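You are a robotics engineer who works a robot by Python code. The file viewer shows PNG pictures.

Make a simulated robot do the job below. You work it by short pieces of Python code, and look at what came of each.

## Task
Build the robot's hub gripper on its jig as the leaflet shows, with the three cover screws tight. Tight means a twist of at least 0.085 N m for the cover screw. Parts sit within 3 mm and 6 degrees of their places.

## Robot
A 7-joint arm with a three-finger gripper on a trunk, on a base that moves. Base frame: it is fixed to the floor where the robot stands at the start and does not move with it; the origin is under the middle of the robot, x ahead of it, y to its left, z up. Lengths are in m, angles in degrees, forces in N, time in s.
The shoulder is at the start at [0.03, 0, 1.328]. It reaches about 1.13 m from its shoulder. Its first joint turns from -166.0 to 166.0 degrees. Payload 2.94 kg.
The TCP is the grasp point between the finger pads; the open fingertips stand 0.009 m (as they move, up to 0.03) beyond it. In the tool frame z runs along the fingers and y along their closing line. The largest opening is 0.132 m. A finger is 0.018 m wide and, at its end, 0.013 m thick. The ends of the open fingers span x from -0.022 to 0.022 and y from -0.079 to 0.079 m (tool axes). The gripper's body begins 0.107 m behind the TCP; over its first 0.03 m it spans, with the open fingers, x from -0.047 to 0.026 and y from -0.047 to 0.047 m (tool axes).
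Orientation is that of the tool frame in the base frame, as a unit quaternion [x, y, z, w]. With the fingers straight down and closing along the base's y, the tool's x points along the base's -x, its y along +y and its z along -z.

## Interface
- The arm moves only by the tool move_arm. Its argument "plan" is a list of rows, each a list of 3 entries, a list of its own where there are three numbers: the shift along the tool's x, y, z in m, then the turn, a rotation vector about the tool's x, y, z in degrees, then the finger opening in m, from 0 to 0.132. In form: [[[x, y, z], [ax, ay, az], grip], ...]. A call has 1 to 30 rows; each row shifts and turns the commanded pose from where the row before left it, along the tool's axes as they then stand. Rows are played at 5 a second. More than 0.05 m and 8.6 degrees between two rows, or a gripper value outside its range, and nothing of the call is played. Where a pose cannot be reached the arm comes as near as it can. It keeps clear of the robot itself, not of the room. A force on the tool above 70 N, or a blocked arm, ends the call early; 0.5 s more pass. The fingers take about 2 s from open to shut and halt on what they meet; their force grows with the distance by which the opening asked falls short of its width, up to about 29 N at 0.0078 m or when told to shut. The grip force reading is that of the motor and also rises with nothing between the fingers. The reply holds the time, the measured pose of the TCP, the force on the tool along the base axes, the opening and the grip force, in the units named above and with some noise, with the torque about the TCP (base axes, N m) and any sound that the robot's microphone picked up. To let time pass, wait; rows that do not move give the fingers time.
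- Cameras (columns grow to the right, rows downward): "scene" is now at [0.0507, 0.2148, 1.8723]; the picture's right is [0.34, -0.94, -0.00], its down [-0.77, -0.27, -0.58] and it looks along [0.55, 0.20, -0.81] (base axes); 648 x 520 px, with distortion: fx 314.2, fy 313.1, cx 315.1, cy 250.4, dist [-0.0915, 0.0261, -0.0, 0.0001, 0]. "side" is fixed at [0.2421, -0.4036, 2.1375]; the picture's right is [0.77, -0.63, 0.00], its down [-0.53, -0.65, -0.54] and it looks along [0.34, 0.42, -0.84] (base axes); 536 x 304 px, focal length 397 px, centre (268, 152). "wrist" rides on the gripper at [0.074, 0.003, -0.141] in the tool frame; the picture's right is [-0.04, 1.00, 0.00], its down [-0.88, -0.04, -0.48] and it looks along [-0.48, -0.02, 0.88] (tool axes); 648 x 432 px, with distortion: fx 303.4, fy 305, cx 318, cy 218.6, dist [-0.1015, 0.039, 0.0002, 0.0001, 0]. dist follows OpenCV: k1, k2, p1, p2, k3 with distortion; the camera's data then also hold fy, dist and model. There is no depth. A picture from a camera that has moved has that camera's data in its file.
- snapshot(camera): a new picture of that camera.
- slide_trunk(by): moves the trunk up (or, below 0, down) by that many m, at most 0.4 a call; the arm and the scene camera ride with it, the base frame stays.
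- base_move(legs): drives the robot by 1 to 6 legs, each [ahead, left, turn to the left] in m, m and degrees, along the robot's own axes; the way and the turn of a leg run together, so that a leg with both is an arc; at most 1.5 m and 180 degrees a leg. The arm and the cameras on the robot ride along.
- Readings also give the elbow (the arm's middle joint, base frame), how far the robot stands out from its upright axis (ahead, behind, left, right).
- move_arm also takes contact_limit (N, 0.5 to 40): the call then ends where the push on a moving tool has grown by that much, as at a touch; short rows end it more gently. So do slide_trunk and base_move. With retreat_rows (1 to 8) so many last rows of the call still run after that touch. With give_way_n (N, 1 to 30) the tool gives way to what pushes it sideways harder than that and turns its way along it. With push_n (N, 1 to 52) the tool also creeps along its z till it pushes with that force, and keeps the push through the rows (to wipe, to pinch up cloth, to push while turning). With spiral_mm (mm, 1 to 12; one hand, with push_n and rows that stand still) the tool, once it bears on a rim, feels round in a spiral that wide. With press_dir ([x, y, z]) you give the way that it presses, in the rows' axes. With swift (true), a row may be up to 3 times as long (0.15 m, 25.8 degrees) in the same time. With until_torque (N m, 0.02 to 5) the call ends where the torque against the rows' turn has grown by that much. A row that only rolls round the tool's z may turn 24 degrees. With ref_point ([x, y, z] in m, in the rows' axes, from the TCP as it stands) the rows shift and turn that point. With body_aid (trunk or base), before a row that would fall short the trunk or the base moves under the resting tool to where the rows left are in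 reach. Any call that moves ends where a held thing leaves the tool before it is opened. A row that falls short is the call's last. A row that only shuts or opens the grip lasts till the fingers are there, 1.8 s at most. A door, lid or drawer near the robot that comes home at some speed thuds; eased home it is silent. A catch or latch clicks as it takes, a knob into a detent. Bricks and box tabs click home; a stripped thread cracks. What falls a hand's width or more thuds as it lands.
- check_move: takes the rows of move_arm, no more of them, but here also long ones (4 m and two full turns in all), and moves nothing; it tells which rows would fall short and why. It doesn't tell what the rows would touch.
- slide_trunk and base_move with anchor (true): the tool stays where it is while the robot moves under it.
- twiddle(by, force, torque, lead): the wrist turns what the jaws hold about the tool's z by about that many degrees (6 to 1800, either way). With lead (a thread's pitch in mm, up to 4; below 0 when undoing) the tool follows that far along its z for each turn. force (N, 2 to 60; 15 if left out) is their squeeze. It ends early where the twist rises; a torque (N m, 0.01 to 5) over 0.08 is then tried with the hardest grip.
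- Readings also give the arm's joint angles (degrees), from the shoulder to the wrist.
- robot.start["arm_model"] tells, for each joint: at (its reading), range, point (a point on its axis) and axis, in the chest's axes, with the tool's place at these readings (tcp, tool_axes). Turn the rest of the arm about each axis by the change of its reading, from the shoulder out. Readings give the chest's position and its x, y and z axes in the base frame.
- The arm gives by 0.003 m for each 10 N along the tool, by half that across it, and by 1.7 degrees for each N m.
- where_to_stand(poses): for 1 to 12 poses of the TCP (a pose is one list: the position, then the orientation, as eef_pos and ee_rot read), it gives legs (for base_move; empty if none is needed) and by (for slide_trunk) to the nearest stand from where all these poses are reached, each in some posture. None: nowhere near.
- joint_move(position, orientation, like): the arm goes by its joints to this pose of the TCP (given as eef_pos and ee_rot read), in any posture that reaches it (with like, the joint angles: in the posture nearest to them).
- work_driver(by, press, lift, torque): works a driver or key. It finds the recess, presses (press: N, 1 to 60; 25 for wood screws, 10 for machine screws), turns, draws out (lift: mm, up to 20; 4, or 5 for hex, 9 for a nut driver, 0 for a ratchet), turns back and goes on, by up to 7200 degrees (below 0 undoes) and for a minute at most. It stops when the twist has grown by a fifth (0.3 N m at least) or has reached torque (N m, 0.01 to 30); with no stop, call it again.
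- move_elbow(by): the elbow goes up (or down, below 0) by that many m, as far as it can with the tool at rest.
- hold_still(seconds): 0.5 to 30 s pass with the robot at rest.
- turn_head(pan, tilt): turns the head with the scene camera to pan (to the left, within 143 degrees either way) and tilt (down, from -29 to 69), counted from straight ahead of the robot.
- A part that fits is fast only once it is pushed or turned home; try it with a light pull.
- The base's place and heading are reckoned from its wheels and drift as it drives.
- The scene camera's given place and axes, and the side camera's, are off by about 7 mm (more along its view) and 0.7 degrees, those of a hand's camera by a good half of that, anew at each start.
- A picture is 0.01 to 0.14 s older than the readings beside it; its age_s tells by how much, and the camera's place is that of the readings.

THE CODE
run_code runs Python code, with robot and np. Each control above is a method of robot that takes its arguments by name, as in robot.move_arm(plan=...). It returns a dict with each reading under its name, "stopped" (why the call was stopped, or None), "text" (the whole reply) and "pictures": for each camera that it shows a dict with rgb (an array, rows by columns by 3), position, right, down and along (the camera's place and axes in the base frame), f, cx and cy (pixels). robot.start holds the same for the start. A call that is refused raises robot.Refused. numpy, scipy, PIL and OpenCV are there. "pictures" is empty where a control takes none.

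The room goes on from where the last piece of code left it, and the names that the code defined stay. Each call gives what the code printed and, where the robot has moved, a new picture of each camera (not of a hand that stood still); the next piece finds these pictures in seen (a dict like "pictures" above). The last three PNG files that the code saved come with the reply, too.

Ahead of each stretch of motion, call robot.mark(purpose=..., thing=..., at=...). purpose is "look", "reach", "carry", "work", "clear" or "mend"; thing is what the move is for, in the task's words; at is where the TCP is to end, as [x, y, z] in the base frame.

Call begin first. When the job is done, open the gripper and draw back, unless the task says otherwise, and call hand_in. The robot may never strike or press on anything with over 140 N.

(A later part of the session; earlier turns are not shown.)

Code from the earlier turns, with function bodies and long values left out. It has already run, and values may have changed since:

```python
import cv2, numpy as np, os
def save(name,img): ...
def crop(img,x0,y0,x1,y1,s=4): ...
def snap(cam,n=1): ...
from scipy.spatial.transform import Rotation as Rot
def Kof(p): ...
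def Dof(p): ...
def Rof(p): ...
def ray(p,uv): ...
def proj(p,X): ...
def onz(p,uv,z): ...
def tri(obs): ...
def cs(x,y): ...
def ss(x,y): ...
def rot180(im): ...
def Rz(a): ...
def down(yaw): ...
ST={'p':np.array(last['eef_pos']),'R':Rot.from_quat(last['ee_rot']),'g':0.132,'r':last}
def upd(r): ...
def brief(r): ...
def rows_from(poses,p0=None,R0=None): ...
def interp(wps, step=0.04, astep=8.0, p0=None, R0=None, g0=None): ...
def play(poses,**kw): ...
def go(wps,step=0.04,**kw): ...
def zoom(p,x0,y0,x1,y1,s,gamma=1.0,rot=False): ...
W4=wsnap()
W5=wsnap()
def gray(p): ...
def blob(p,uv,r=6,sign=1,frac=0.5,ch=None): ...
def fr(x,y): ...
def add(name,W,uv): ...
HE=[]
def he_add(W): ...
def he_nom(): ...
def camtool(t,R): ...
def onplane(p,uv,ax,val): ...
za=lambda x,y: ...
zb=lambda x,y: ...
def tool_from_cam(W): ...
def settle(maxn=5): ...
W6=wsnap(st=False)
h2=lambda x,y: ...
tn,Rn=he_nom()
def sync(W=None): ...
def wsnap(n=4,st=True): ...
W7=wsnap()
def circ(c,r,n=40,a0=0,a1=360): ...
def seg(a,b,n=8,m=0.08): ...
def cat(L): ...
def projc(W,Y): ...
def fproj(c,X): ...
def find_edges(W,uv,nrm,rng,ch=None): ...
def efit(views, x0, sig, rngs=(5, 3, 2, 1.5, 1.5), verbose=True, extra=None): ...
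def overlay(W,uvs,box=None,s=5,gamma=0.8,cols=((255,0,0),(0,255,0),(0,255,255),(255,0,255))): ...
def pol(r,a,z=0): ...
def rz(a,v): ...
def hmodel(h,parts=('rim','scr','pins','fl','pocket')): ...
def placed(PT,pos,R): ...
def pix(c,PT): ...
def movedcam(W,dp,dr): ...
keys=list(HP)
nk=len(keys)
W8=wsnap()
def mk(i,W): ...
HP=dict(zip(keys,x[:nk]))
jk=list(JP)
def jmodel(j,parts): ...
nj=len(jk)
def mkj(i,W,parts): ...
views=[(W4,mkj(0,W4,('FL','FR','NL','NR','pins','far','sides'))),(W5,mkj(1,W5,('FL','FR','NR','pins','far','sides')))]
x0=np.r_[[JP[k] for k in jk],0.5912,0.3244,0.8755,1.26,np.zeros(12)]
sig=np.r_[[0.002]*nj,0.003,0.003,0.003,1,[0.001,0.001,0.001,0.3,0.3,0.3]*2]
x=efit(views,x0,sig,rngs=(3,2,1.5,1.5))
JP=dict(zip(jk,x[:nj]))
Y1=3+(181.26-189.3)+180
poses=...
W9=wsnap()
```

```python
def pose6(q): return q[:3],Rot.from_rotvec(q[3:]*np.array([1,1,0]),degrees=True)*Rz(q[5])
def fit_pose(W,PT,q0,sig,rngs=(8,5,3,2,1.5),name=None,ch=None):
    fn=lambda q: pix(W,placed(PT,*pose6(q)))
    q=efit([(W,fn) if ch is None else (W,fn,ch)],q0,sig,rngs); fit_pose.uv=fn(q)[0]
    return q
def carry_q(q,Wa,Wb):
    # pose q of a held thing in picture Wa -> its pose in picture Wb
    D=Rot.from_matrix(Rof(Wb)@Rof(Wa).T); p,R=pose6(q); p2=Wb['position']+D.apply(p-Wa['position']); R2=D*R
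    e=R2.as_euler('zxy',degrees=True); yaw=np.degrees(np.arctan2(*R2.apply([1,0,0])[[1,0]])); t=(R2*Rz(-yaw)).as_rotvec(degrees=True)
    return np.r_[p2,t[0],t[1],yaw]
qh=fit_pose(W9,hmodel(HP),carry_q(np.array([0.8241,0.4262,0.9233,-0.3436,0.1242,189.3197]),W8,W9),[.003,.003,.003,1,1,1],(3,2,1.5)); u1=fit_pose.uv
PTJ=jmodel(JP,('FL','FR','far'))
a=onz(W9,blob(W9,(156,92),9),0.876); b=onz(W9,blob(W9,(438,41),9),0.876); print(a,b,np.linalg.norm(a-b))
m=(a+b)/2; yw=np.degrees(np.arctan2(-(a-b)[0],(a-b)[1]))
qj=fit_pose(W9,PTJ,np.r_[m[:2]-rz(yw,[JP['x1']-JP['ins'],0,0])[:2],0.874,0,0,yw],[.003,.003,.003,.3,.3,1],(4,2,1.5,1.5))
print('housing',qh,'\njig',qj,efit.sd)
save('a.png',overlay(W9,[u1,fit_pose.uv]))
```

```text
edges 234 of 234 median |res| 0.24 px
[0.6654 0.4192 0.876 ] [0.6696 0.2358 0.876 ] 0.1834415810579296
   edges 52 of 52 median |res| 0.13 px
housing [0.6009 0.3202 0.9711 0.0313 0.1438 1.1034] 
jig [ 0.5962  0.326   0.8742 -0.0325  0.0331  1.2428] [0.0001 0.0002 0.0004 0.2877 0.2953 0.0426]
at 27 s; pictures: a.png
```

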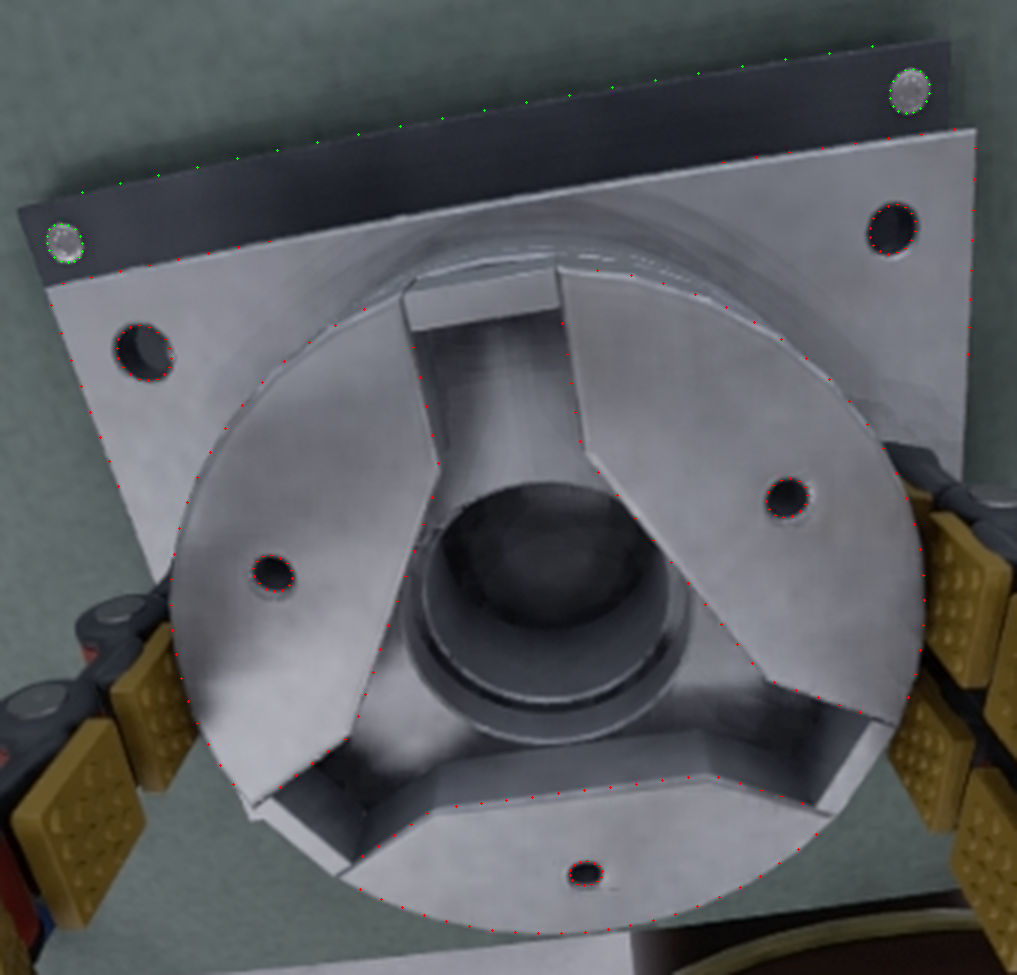

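```python
def rel(dp,dyaw=0,g=None,step=0.02,**kw):
    return go([(ST['p']+np.array(dp),Rz(dyaw)*ST['R'],g)],step,**kw)
r=rel([-0.0047,0.0058,-0.021],0.14,step=0.01)
W10=wsnap()
def hj(W,qh,Wp,qj):
    qh=fit_pose(W,hmodel(HP),carry_q(qh,Wp,W),[.003,.003,.003,1,1,1],(3,2,1.5)); u1=fit_pose.uv
    qj=fit_pose(W,PTJ,qj,[.002,.002,.002,.1,.1,1],(4,2,1.5,1.5))
    print('housing',qh,'\njig',qj,'\nneed',qj[:2]-qh[:2],qj[5]-qh[5],'height',qh[2]-qj[2])
    save('a.png',overlay(W,[u1,fit_pose.uv])); return qh,qj
qh,qj=hj(W10,qh,W9,qj)
```

```text
t 28.4 p [0.591, 0.3304, 0.9248] ypr [175.3   -0.35   0.21] F [0.3, 0.4, -15.5] M [0.01, 0.06, 0.01] w 0.1092 gf 28.4 J [-17.9, 19.5, 44.5, 108.0, 1.1, 7.3, -158.5] stop: None
   > joints allow a turn about the tool's z of: [360.0, -10.0]
  tcp [0.5906 0.3297 0.9251] (read [0.591  0.3303 0.9251] ) ypr [175.21  -0.37   0.2 ] F [0.0, -0.3, -14.0] w 0.1092
   edges 234 of 234 median |res| 0.23 px
   edges 52 of 52 median |res| 0.13 px
housing [ 0.5964  0.3297  0.9512  0.2151 -0.1853  1.6257] 
jig [ 0.5977  0.3272  0.8746 -0.0219  0.039   1.2691] 
need [ 0.0013 -0.0025] -0.3566138899073106 height 0.076573107606284
at 29 s; pictures: scene, wrist, side, a.png
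```

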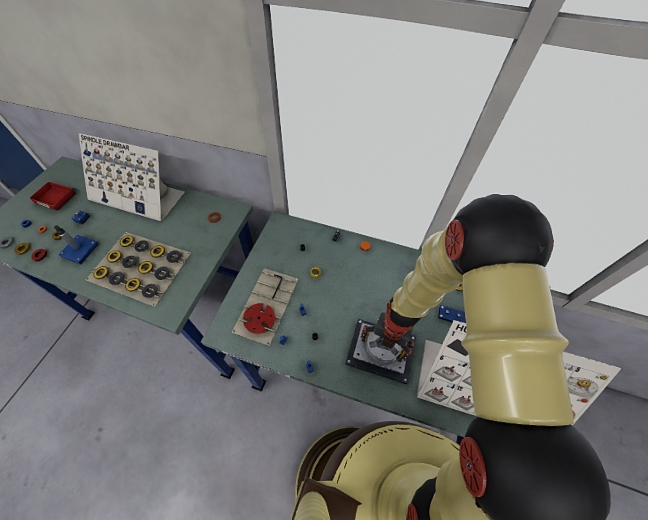

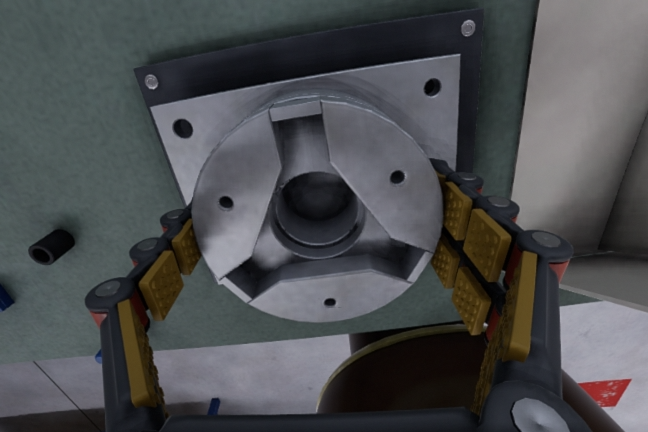

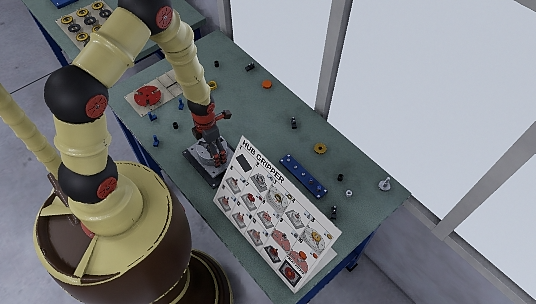

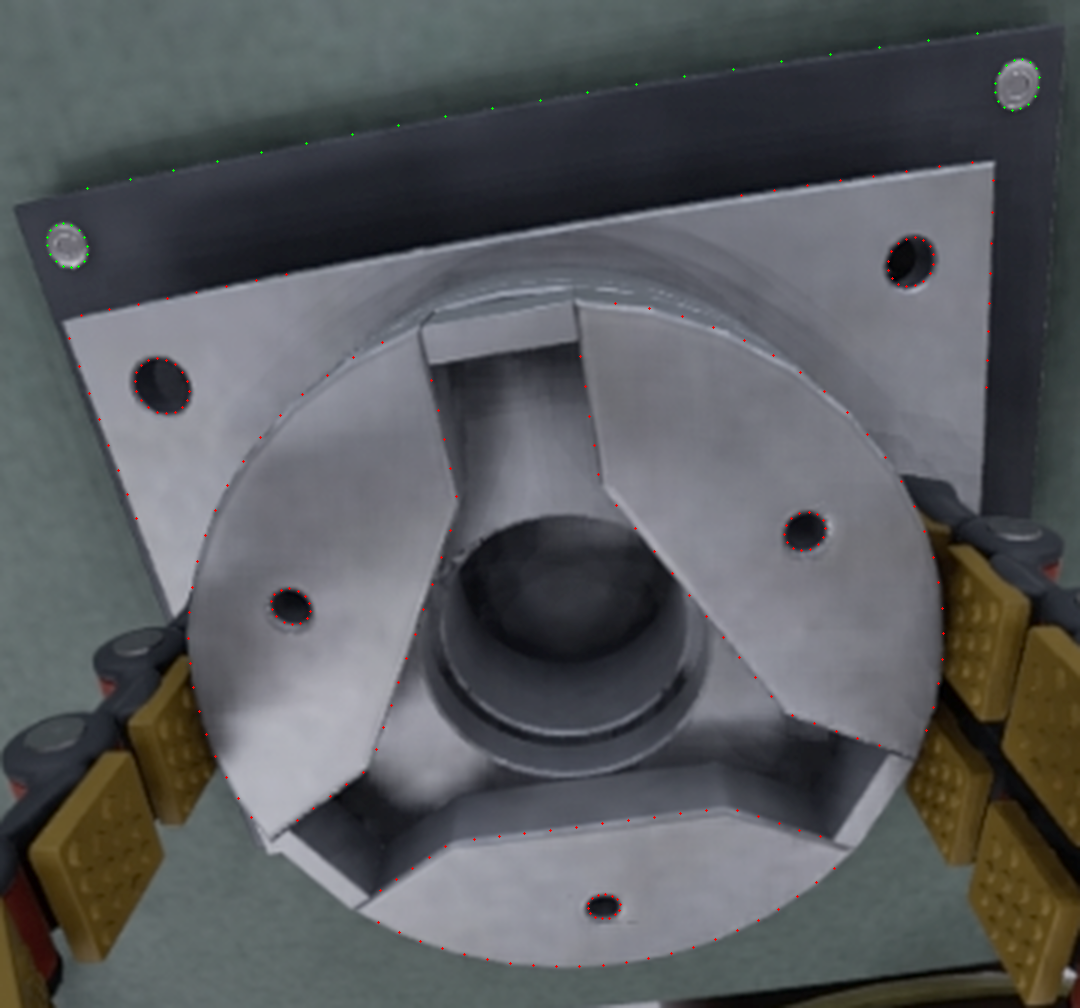

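```python
def rel(dp,dyaw=0,g=None,step=0.02,still=2,**kw):
    P=interp([(ST['p']+np.array(dp),Rz(dyaw)*ST['R'],g)],step)
    return play(P+[P[-1]]*still,**kw)
r=rel([0.0013,-0.0025,-0.0025],-0.36)
W11=wsnap(); print(ST['r']['robot x, y, heading'],ST['r']['chest position'])
qh,qj=hj(W11,qh,W10,qj)
```

```text
t 30.0 p [0.5937, 0.3269, 0.922] ypr [174.5   -0.13   0.22] F [-0.6, -0.3, -14.3] M [-0.01, 0.04, 0.01] w 0.1092 gf 29.0 J [-17.5, 20.1, 44.5, 107.5, 1.1, 7.5, -158.4] stop: None
   > mean force: [-0.9, -0.42, -13.89]
   > joints allow a turn about the tool's z of: [360.0, -10.0]
  tcp [0.5917 0.3272 0.922 ] (read [0.5937 0.327  0.9221] ) ypr [174.64  -0.25   0.16] F [-1.8, -1.8, -13.2] w 0.1092
[0.178, 0.2042, -0.0] [0.1865, 0.2109, 1.3283]
   edges 234 of 234 median |res| 0.23 px
   edges 52 of 52 median |res| 0.17 px
housing [ 0.5973  0.3271  0.9481  0.1877 -0.5039  1.0615] 
jig [ 0.5972  0.3268  0.8744 -0.0189  0.047   1.1903] 
need [-0.     -0.0003] 0.12877701202356318 height 0.07364217245283133
at 31 s; pictures: scene, wrist, side, a.png
```

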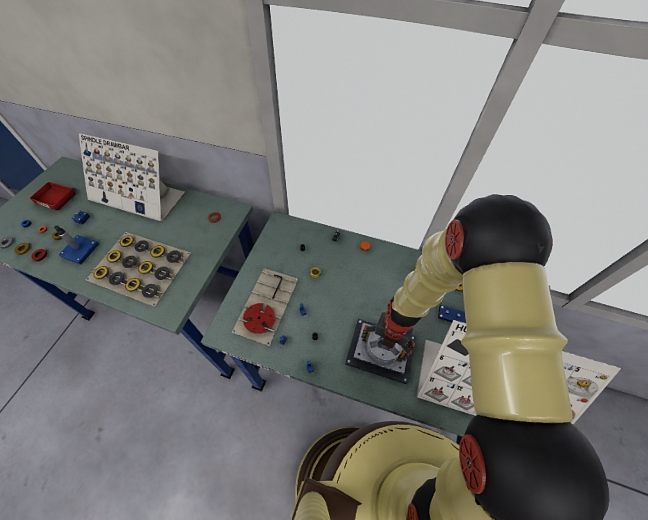

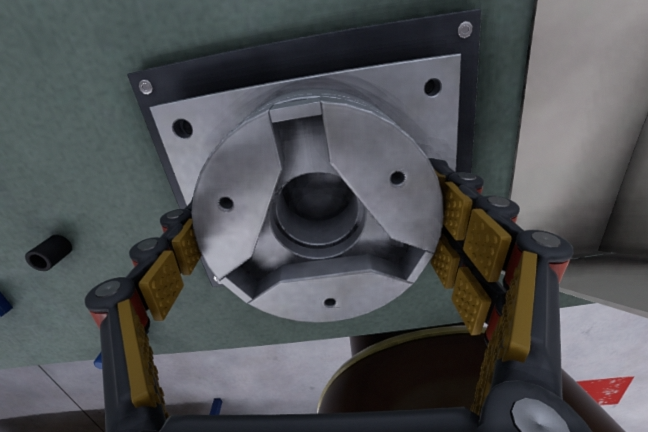

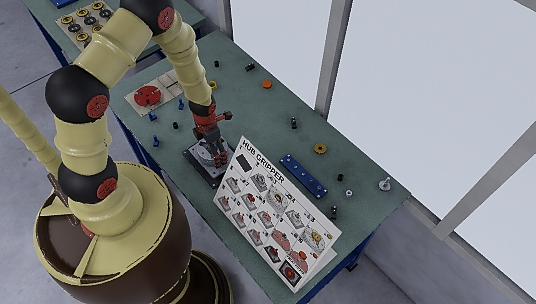

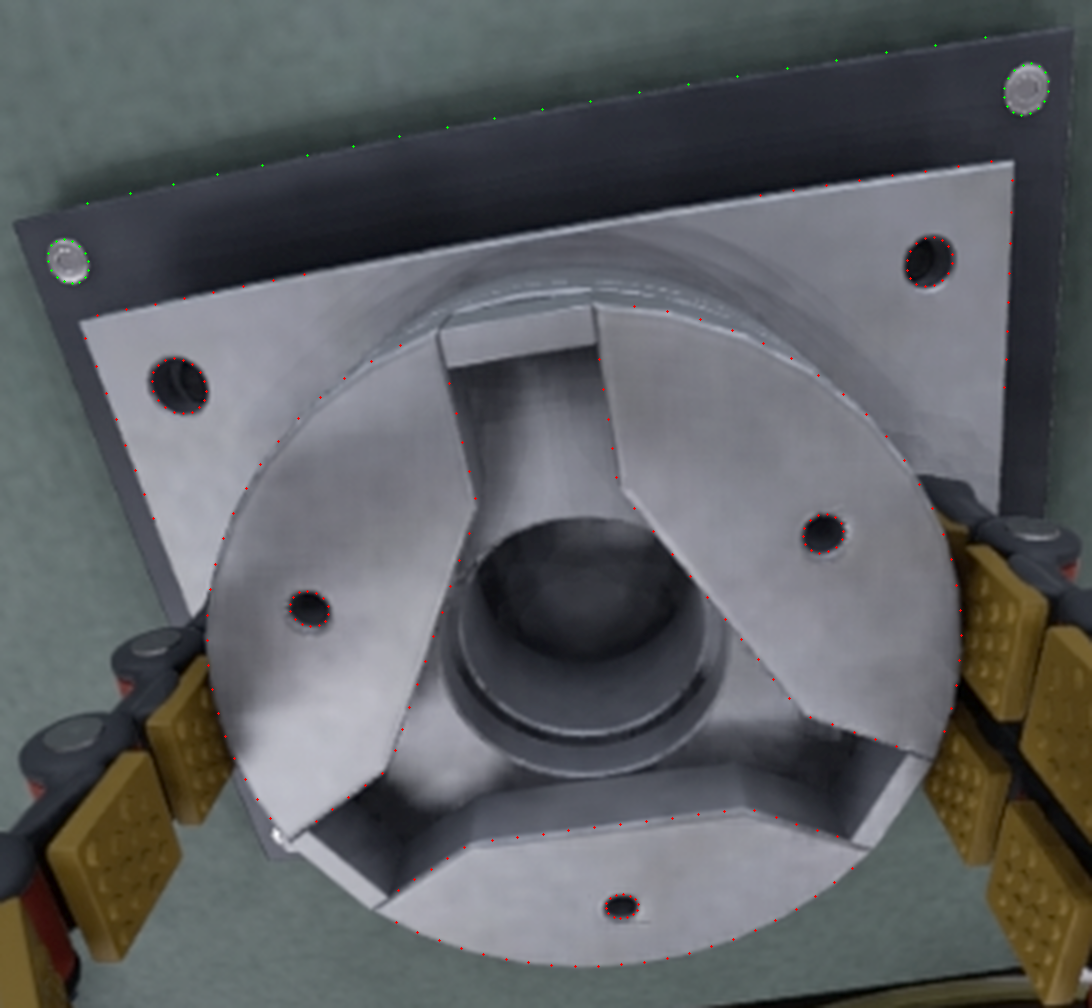

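```python
P=interp([(ST['p']+[-0.0004,-0.0004,-0.001],Rz(0.12)*ST['R'],None),(ST['p']+[-0.0004,-0.0004,-0.022],None,None,0.002)])
r=play(P,contact_limit=16)
W12=wsnap(); qh,qj=hj(W12,qh,W11,qj)
```

```text
t 33.1 p [0.593, 0.328, 0.9088] ypr [174.61  -0.11  -0.01] F [-2.0, 2.1, -12.5] M [-0.18, 0.2, -0.06] w 0.1092 gf 29.0 J [-17.4, 21.6, 45.2, 106.4, 0.6, 6.4, -157.9] stop: stopped in row 10: the force on the tool changed by as much as was asked; the commanded pose now lies on the row's line, as far along as the tool got
   > joints allow a turn about the tool's z of: [360.0, -10.0]
   > stopped in row 10: the force on the tool changed by as much as was asked; the commanded pose now lies on the row's line, as far along as the tool got
  tcp [0.5929 0.3262 0.9097] (read [0.593  0.328  0.9089] ) ypr [174.6   -0.08   0.08] F [-2.7, 4.0, -14.6] w 0.1092
   edges 234 of 234 median |res| 0.27 px
   edges 52 of 52 median |res| 0.14 px
housing [ 0.5985  0.3261  0.9351  0.3011 -0.0974  1.2247] 
jig [ 0.5985  0.3267  0.8749 -0.0135  0.0546  1.2223] 
need [-0.      0.0006] -0.0024141982559016117 height 0.060210072411853055
at 34 s; pictures: scene, wrist, side, a.png
```

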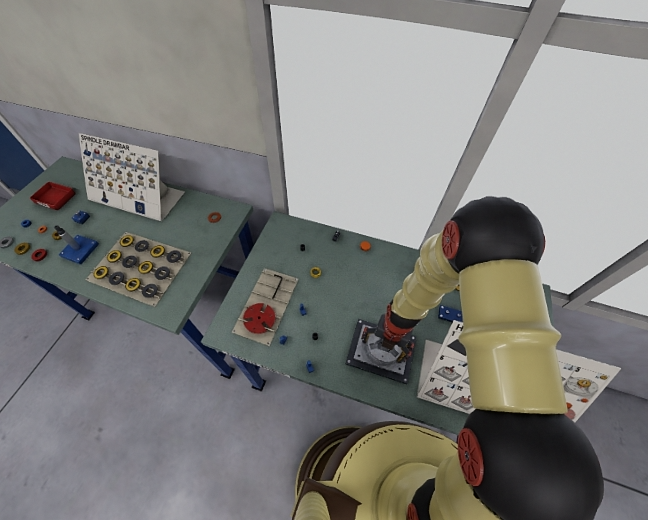

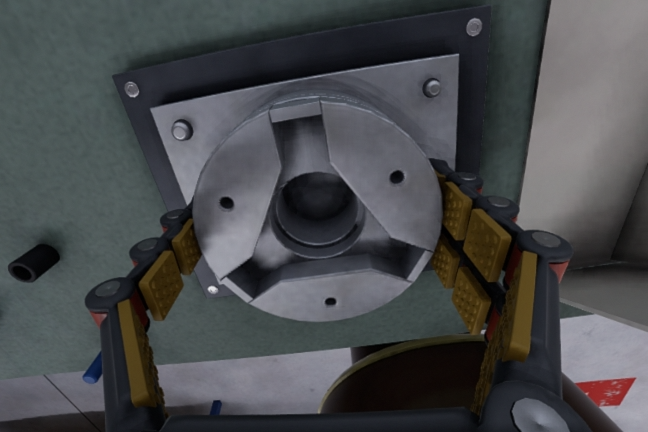

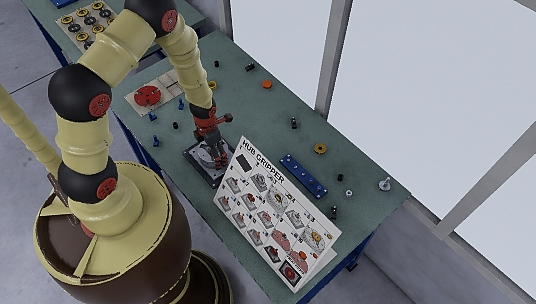

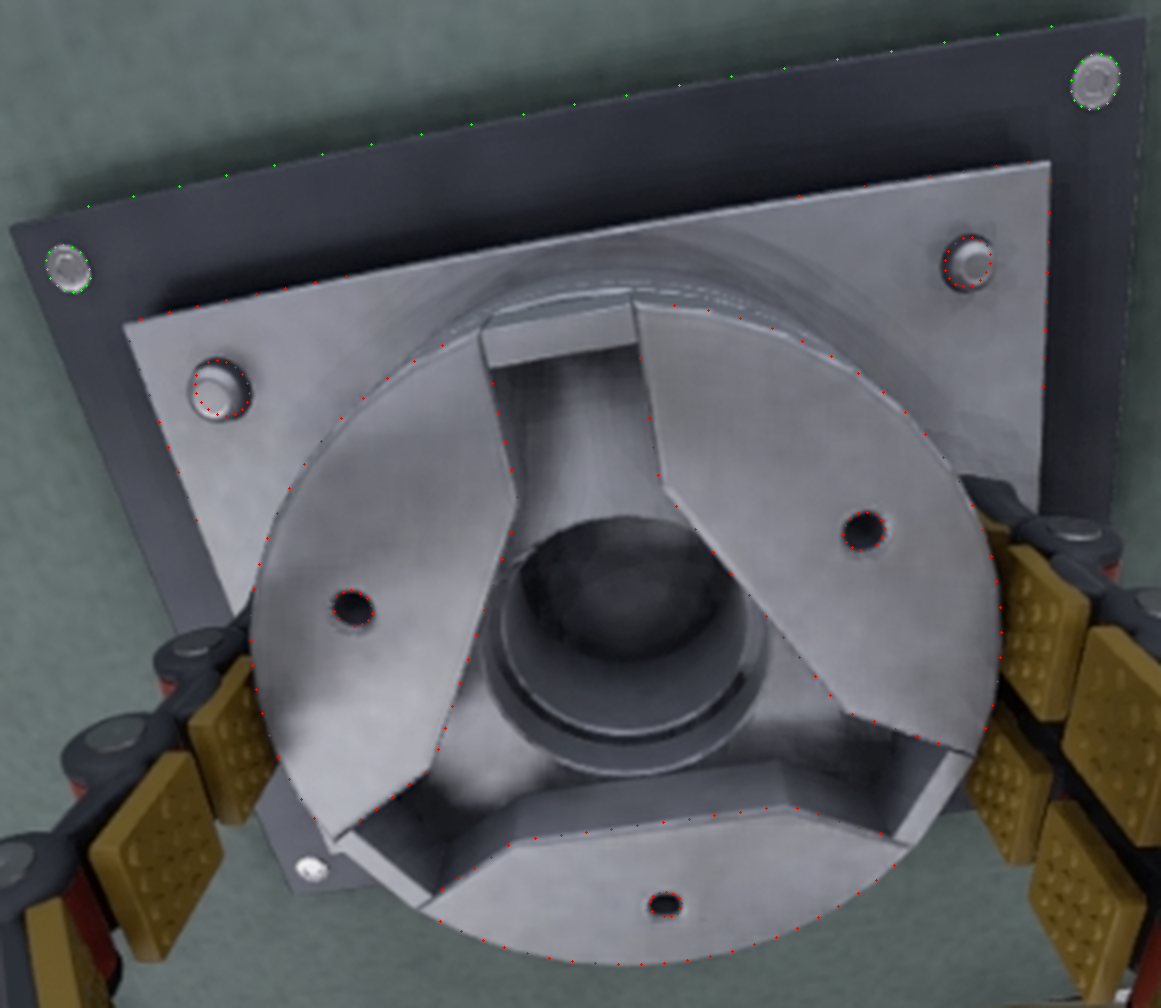

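```python
Q6=np.array([0.825,0.4271,0.9229,-0.3134,-0.0527,188.4968]); Q7=np.array([0.8255,0.4271,0.9229,-0.2445,0.0885,188.5313])
def fb(W,q):
    def fn(x):
        return pix(W,placed(cat([circ((0,0,x[0]),x[1],30,110,250),circ((0,0,x[0]),x[1],6,-25,25),circ((0,0,x[2]),x[3],30,100,260)]),*pose6(q)))
    return fn
def hloc(W,q,uv,z):
    p,R=pose6(q); c=dict(W); c['position']=R.inv().apply(W['position']-p); M=R.inv().as_matrix()@Rof(W); c['right'],c['down'],c['along']=M.T; return onz(c,uv,z)
for z in (-0.01,-0.012,-0.014,-0.016,-0.02,-0.024,-0.028):
    print(z,'outer ring',hloc(W7,Q7,h2(655,526),z)[0].round(4),hloc(W7,Q7,h2(640,355),z)[0].round(4),hloc(W7,Q7,h2(555,448),z)[1].round(4),hloc(W6,Q6,h2(640,395),z)[0].round(4),'inner',hloc(W7,Q7,h2(652,497),z)[0].round(4),hloc(W7,Q7,h2(570,430),z)[1].round(4),hloc(W6,Q6,h2(638,380),z)[0].round(4))
for z in (-0.04,-0.045,-0.05,-0.055): print(z,'floor',hloc(W7,Q7,h2(650,448),z)[0].round(4),hloc(W6,Q6,h2(635,355),z)[0].round(4))
save('a.png',zoom(W6,525,85,605,160,12,0.8))
save('b.png',zoom(W7,260,90,400,280,6,0.6))
```

```text
-0.01 outer ring -0.021 0.0249 0.0217 -0.022 inner -0.0122 0.0172 -0.016
-0.012 outer ring -0.0225 0.0242 0.0221 -0.0229 inner -0.0135 0.0176 -0.0169
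-0.014 outer ring -0.024 0.0234 0.0226 -0.0238 inner -0.0149 0.018 -0.0177
-0.016 outer ring -0.0255 0.0227 0.023 -0.0247 inner -0.0162 0.0184 -0.0186
-0.02 outer ring -0.0285 0.0211 0.0239 -0.0265 inner -0.0189 0.0192 -0.0203
-0.024 outer ring -0.0315 0.0196 0.0248 -0.0283 inner -0.0216 0.0199 -0.0219
-0.028 outer ring -0.0345 0.0181 0.0258 -0.0301 inner -0.0243 0.0207 -0.0236
-0.04 floor -0.0153 -0.0177
-0.045 floor -0.0181 -0.0196
-0.05 floor -0.021 -0.0215
-0.055 floor -0.0238 -0.0234
at 34 s; pictures: a.png, b.png
```

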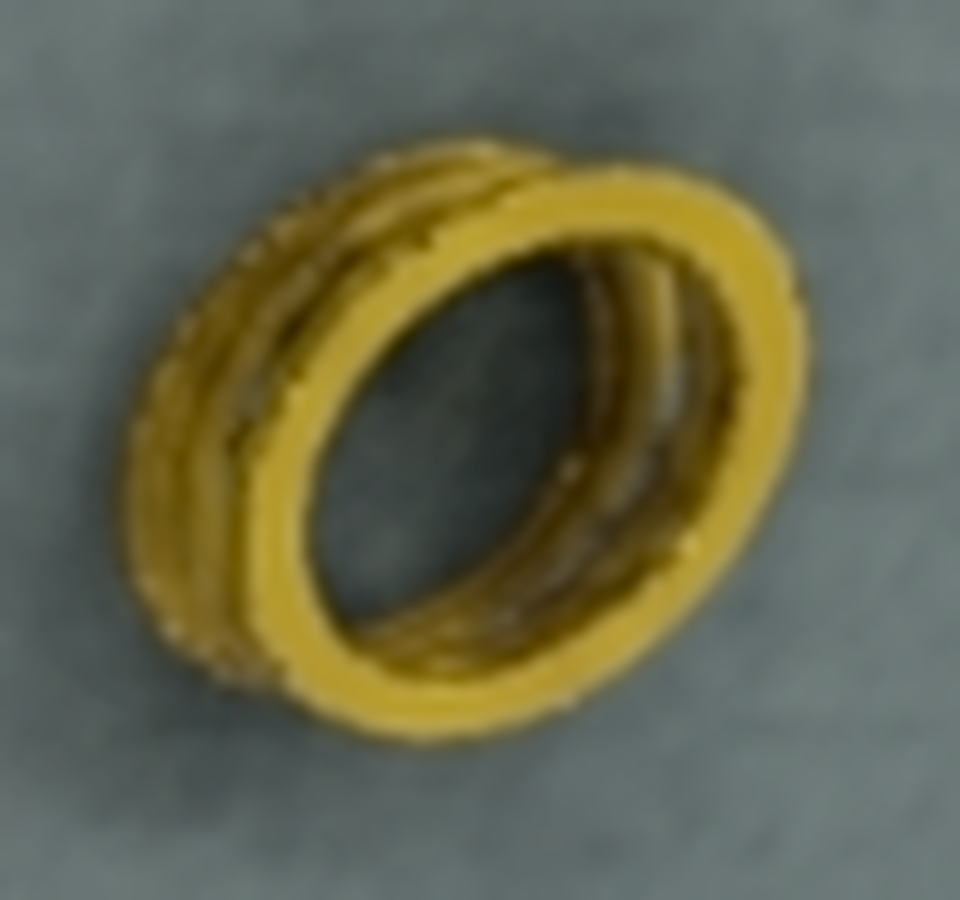

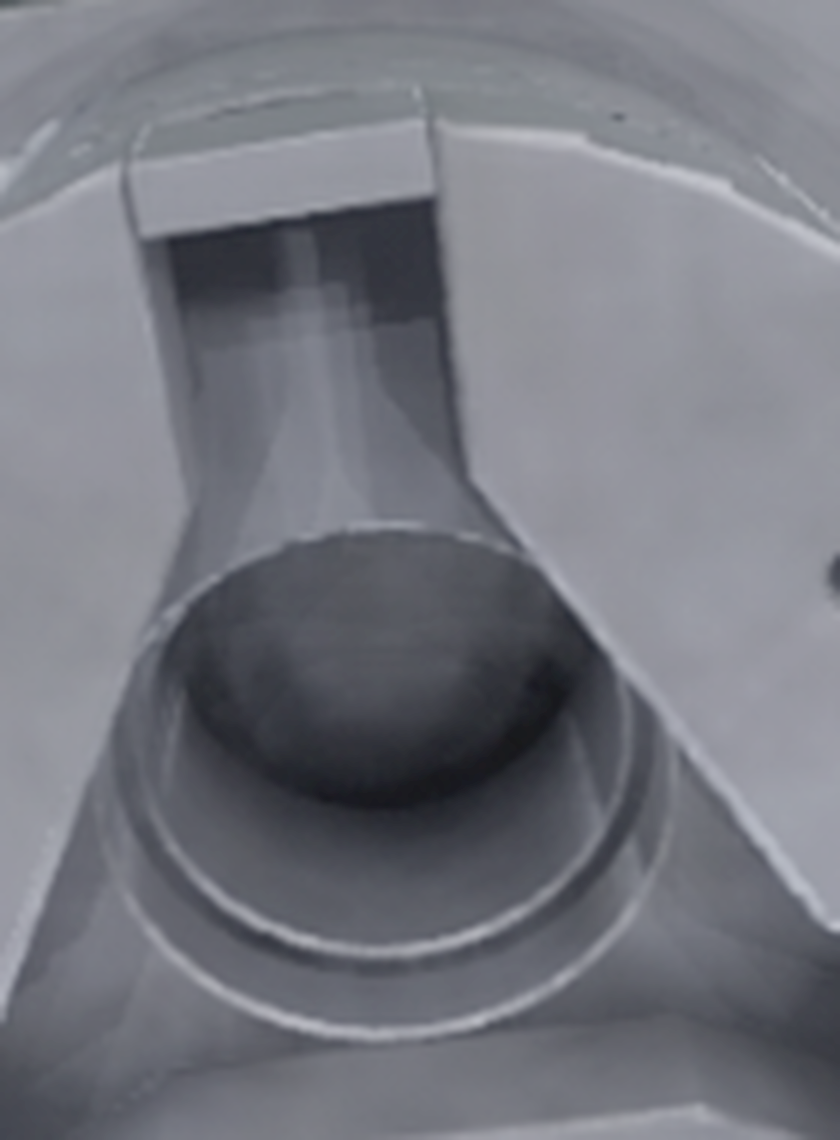

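```python
ZB=0.8637
def cyl(W,c,r,z0,z1,top=True,bottom=True,sides=True,n=36,tarc=None):
    # visible edges of an upright cylinder
    d=W['position'][:2]-np.array(c[:2]); D=np.linalg.norm(d); a=np.degrees(np.arctan2(d[1],d[0])); L=[]
    h=np.degrees(np.arccos(np.clip(r/max(D,r*1.001),-1,1)))
    if top: L.append(circ((c[0],c[1],z1),r,n) if tarc is None else circ((c[0],c[1],z1),r,n,a+180-tarc,a+180+tarc))
    if bottom: L.append(circ((c[0],c[1],z0),r,n//2,a-h*0.9,a+h*0.9))
    if sides:
        for s in (1,-1): q=np.r_[c[:2],0]+pol(r,a+s*h); L.append(seg(q+[0,0,z0],q+[0,0,z1],5,0.15))
    return cat(L)
def fit_cyl(W,uvtop,r,h,ri=None,sr=0.002,sh=0.004,z0=None,rngs=(5,3,2,1.5),sz=1e-5,c0=None,ch=None,**kw):
    z0=ZB if z0 is None else z0; c=onz(W,uvtop,z0+h) if c0 is None else c0
    def fn(x):
        L=[cyl(W,x[:2],x[2],x[5],x[5]+x[3],**kw)]
        if ri: L.append(circ((x[0],x[1],x[5]+x[3]),x[4],24))
        return pix(W,cat(L))
    x=efit([(W,fn) if ch is None else (W,fn,ch)],[c[0],c[1],r,h,ri or 0,z0],[.004,.004,sr,sh,sr,sz],rngs); fit_cyl.uv=fn(x)[0]
    print('  cyl xy',x[:2],'r %.4f h %.4f ri %.4f z0 %.4f'%tuple(x[2:]))
    return x
xs=fit_cyl(W6,(568.5,122),0.017,0.014,0.0135)
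save('a.png',overlay(W6,fit_cyl.uv))
HC=np.array([0.5955,0.326,0.9342]); HY=1.22   # housing on the jig
robot.mark(purpose='carry',thing='housing',at=[0.593,0.326,0.907])
r=rel([0,0,-0.003],still=1)
```

```text
edges 88 of 88 median |res| 0.24 px
  cyl xy [0.7946 0.6248] r 0.0141 h 0.0183 ri 0.0141 z0 0.8637
t 34.1 p [0.5929, 0.3279, 0.9089] ypr [174.61  -0.11  -0.01] F [-4.3, 1.2, -2.1] M [0.85, -0.12, 0.2] w 0.1092 gf 28.4 J [-17.4, 21.7, 45.2, 106.3, 0.5, 6.4, -157.9] stop: None
   > joints allow a turn about the tool's z of: [360.0, -10.0]
at 34 s; pictures: scene, wrist, side, a.png
```

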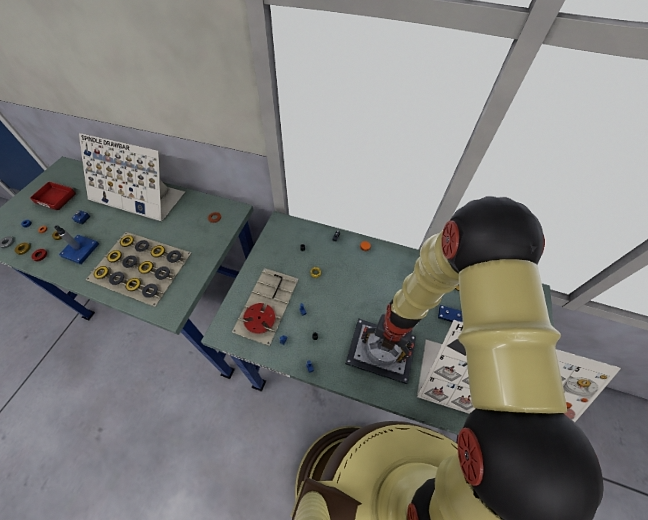

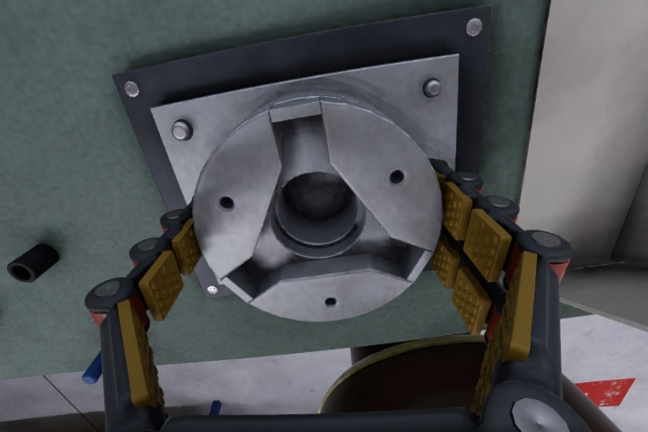

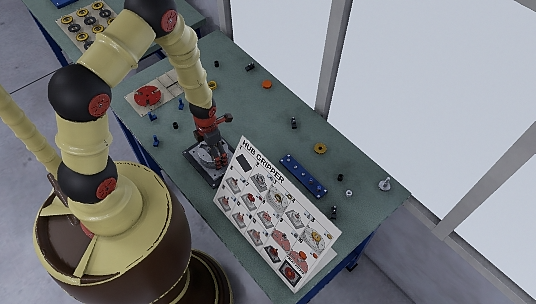

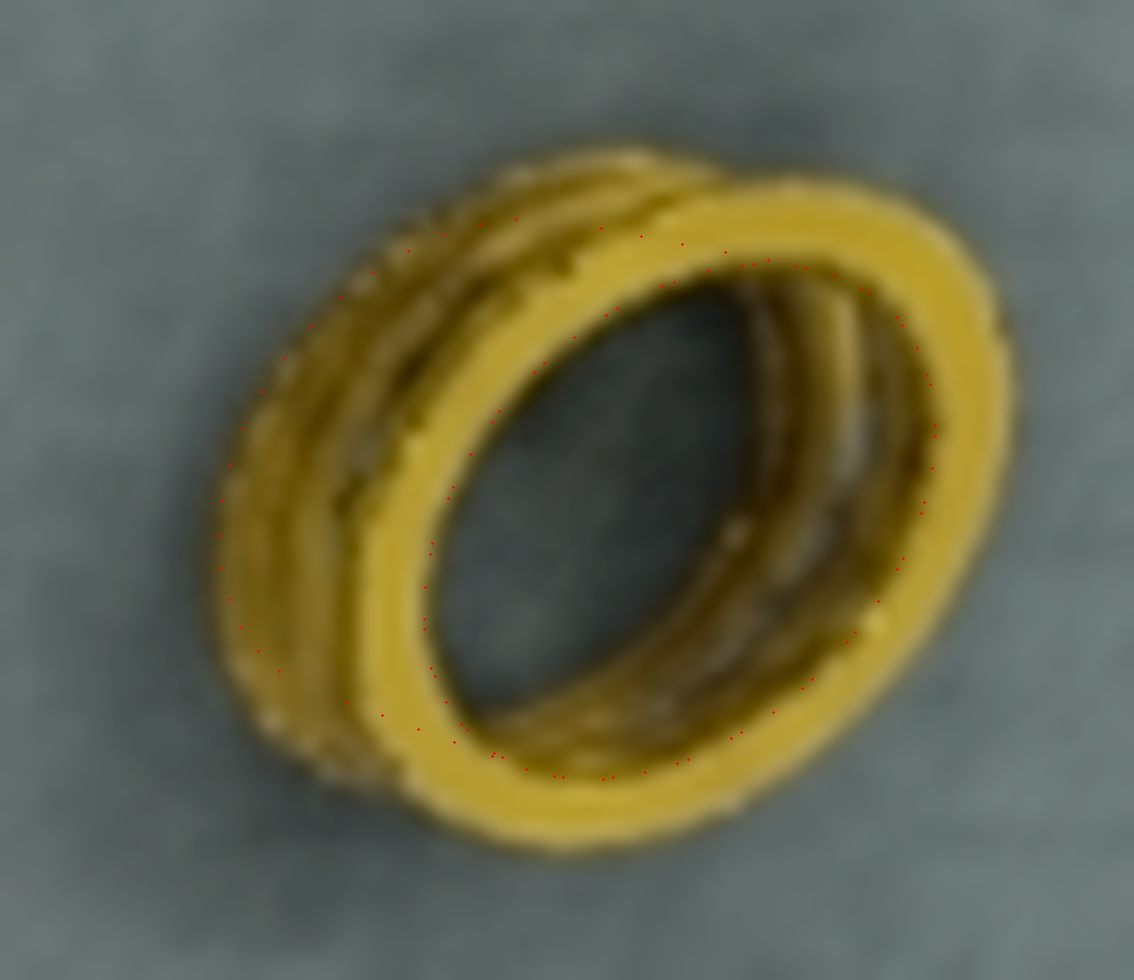

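```python
xs=fit_cyl(W6,(568.5,122),0.0185,0.013,0.0145,rngs=(2,1.5,1.5))
from scipy.spatial.transform import Slerp
def flow(wps,vmax=0.046,amax=8.2,rad=0.03,ramp=(0.012,0.014),still=2,vend=None):
    """wps: (p,R,g). Rounded corners, eased start and end; g applies on the leg that leads to the waypoint."""
    P=[ST['p']]+[np.array(w[0],float) for w in wps]; R=[ST['R']]; G=[ST['g']]
    for w in wps: R.append(R[-1] if w[1] is None else w[1]); G.append(G[-1] if w[2] is None else w[2])
    n=len(P)-1; ts=np.linspace(0,n,200*n+1); pos=np.array([np.interp(ts,range(n+1),[p[k] for p in P]) for k in range(3)]).T
    for i in range(1,n):
        la,lb=np.linalg.norm(P[i]-P[i-1]),np.linalg.norm(P[i+1]-P[i])
        if min(la,lb)<1e-4: continue
        d=min(rad,0.45*la,0.45*lb); ta,tb=i-d/la,i+d/lb; m=(ts>=ta)&(ts<=tb)
        u=np.where(ts[m]<i,0.5*(ts[m]-ta)/(i-ta),0.5+0.5*(ts[m]-i)/(tb-i))[:,None]
        A=P[i]+(P[i-1]-P[i])*d/la; B=P[i]+(P[i+1]-P[i])*d/lb
        pos[m]=(1-u)**2*A+2*u*(1-u)*P[i]+u*u*B
    sl=Slerp(range(n+1),Rot.concatenate(R)); rr=sl(ts)
    ds=np.linalg.norm(np.diff(pos,axis=0),axis=1); da=np.degrees((rr[:-1].inv()*rr[1:]).magnitude())
    s=np.r_[0,np.cumsum(np.maximum(ds,da*vmax/amax))]; sm=0.5*(s[1:]+s[:-1]); L=s[-1]
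    v=np.minimum(vmax,np.minimum(np.sqrt(2*ramp[0]*sm+0.003**2),np.sqrt(2*ramp[1]*0.6*(L-sm)+(vend or 0.002)**2)))
    T=np.r_[0,np.cumsum(np.diff(s)/v)]; N=max(1,int(np.ceil(T[-1]))); tk=np.interp(np.arange(1,N+1)*T[-1]/N,T,ts)
    out=[(np.array([np.interp(t,ts,pos[:,k]) for k in range(3)]),sl(min(t,n)),G[min(n,int(np.ceil(t-1e-9)))]) for t in tk]
    return out+[out[-1]]*still
def fly(wps,check=True,**kw):
    P=flow(wps,**kw); rows=rows_from(P)
    if check:
        t=robot.check_move(plan=rows_from(P[::-1][::max(1,int(np.ceil(len(P)/30)))][::-1]))['text']
        if 'every row is in reach' not in t: print('NOT PLAYED:',t); return None
    print(len(P),'rows'); return play(P)
def grip(g,n=1,**kw): return play([(ST['p'],ST['R'],g)]*n,**kw)
robot.mark(purpose='clear',thing='housing',at=[0.593,0.326,0.99])
r=grip(0.128); sync()
robot.mark(purpose='reach',thing='yellow spring',at=[0.797,0.625,0.935])
r=fly([([0.593,0.326,0.99],None,0.128),([0.78,0.60,0.99],down(170),0.056),([0.797,0.625,0.935],down(170),0.056)])
W13=wsnap()
save('a.png',zoom(W13,0,0,648,432,2,0.8))
```

```text
edges 88 of 88 median |res| 0.17 px
  cyl xy [0.7955 0.6295] r 0.0185 h 0.0128 ri 0.0144 z0 0.8637
t 35.9 p [0.5931, 0.3281, 0.9093] ypr [174.61  -0.11  -0.01] F [0.2, 0.0, -0.2] M [-0.02, -0.03, -0.02] w 0.1277 gf 0.0 J [-17.4, 21.7, 45.1, 106.3, 0.6, 6.5, -158.0] stop: None
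   > mean force: [0.24, 0.09, -3.21]
   > joints allow a turn about the tool's z of: [360.0, -10.0]
17 rows
t 39.4 p [0.7955, 0.6267, 0.9315] ypr [170.02  -0.12   0.1 ] F [1.0, 0.0, 0.2] M [-0.04, 0.01, 0.02] w 0.056 gf 0.1 J [-35.8, 52.2, 22.8, 62.6, 0.1, 41.9, -134.5] stop: None
   > mean force: [-0.42, -0.15, -0.08]
   > joints allow a turn about the tool's z of: [300.0, -30.0]
  tcp [0.7943 0.6253 0.9318] (read [0.7954 0.627  0.9312] ) ypr [170.    -0.09   0.04] F [0.5, -0.7, 0.6] w 0.056
at 40 s; pictures: scene, wrist, side, a.png
```

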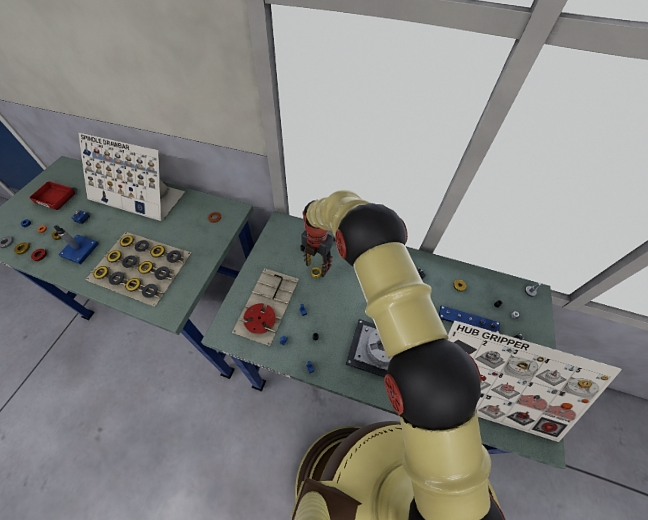

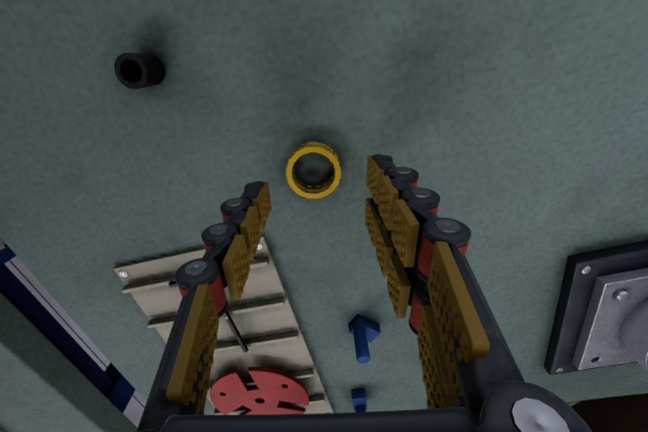

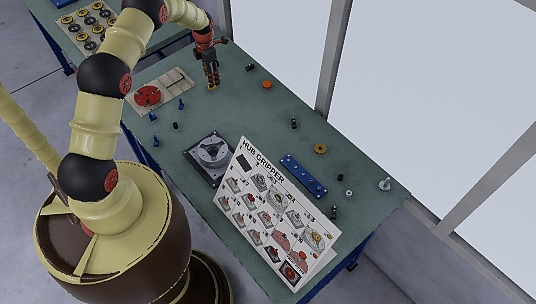

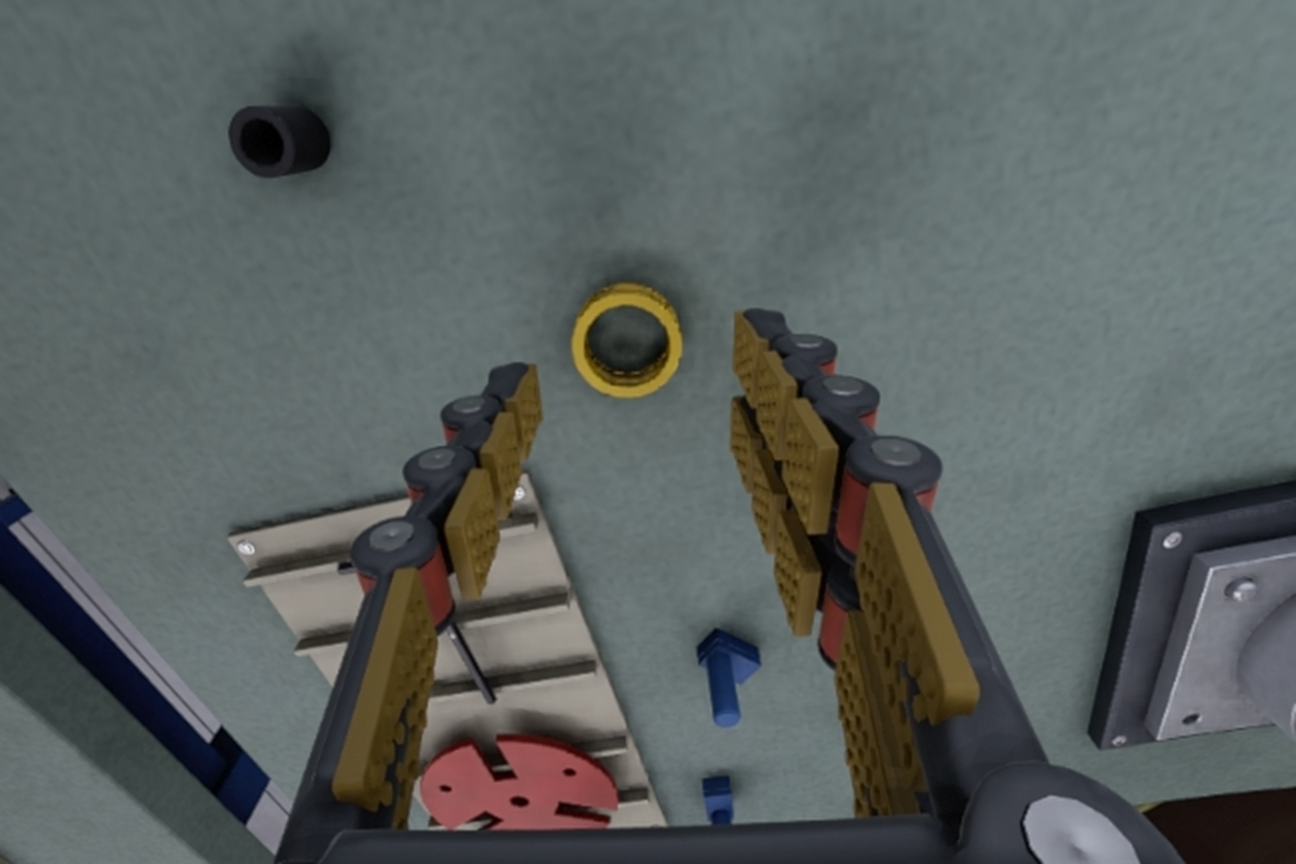

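```python
xs=fit_cyl(W13,(313.5,170.5),0.0185,0.0128,0.0144,rngs=(3,2,1.5,1.5),sides=False,bottom=False,sr=1e-5,sh=0.003)
save('a.png',overlay(W13,fit_cyl.uv))
save('b.png',np.hstack([zoom(W13,235,170,285,250,11,0.7),zoom(W13,355,148,405,228,11,0.7)]))
CT=camtool(tn,Rn)
for nm,uv,yy in [('tip near',za(668,120),-.066),('tip far',za(714,296),-.066),('A tip near',zb(148,80),.066),('A tip far',zb(121,240),.066),('B tip near',zb(108,315),.066),('B tip far',zb(85,450),.066)]:
    print(nm,onplane(CT,uv,1,yy-0.0006))
print(tn,he_nom()[0],len(HE),np.std([h[0] for h in HE],0))
```

```text
edges 60 of 60 median |res| 0.14 px
  cyl xy [0.7995 0.6282] r 0.0185 h 0.0148 ri 0.0144 z0 0.8637
tip near [ 0.0118 -0.0666  0.0019]
tip far [-0.0059 -0.0666  0.0019]
A tip near [0.0249 0.0654 0.001 ]
A tip far [0.0075 0.0654 0.0014]
B tip near [-0.0014  0.0654  0.0016]
B tip far [-0.0184  0.0654  0.0017]
[ 0.0746  0.0027 -0.1402] [ 0.0741  0.0029 -0.1403] 13 [0.0012 0.0011 0.0008]
at 40 s; pictures: a.png, b.png
```

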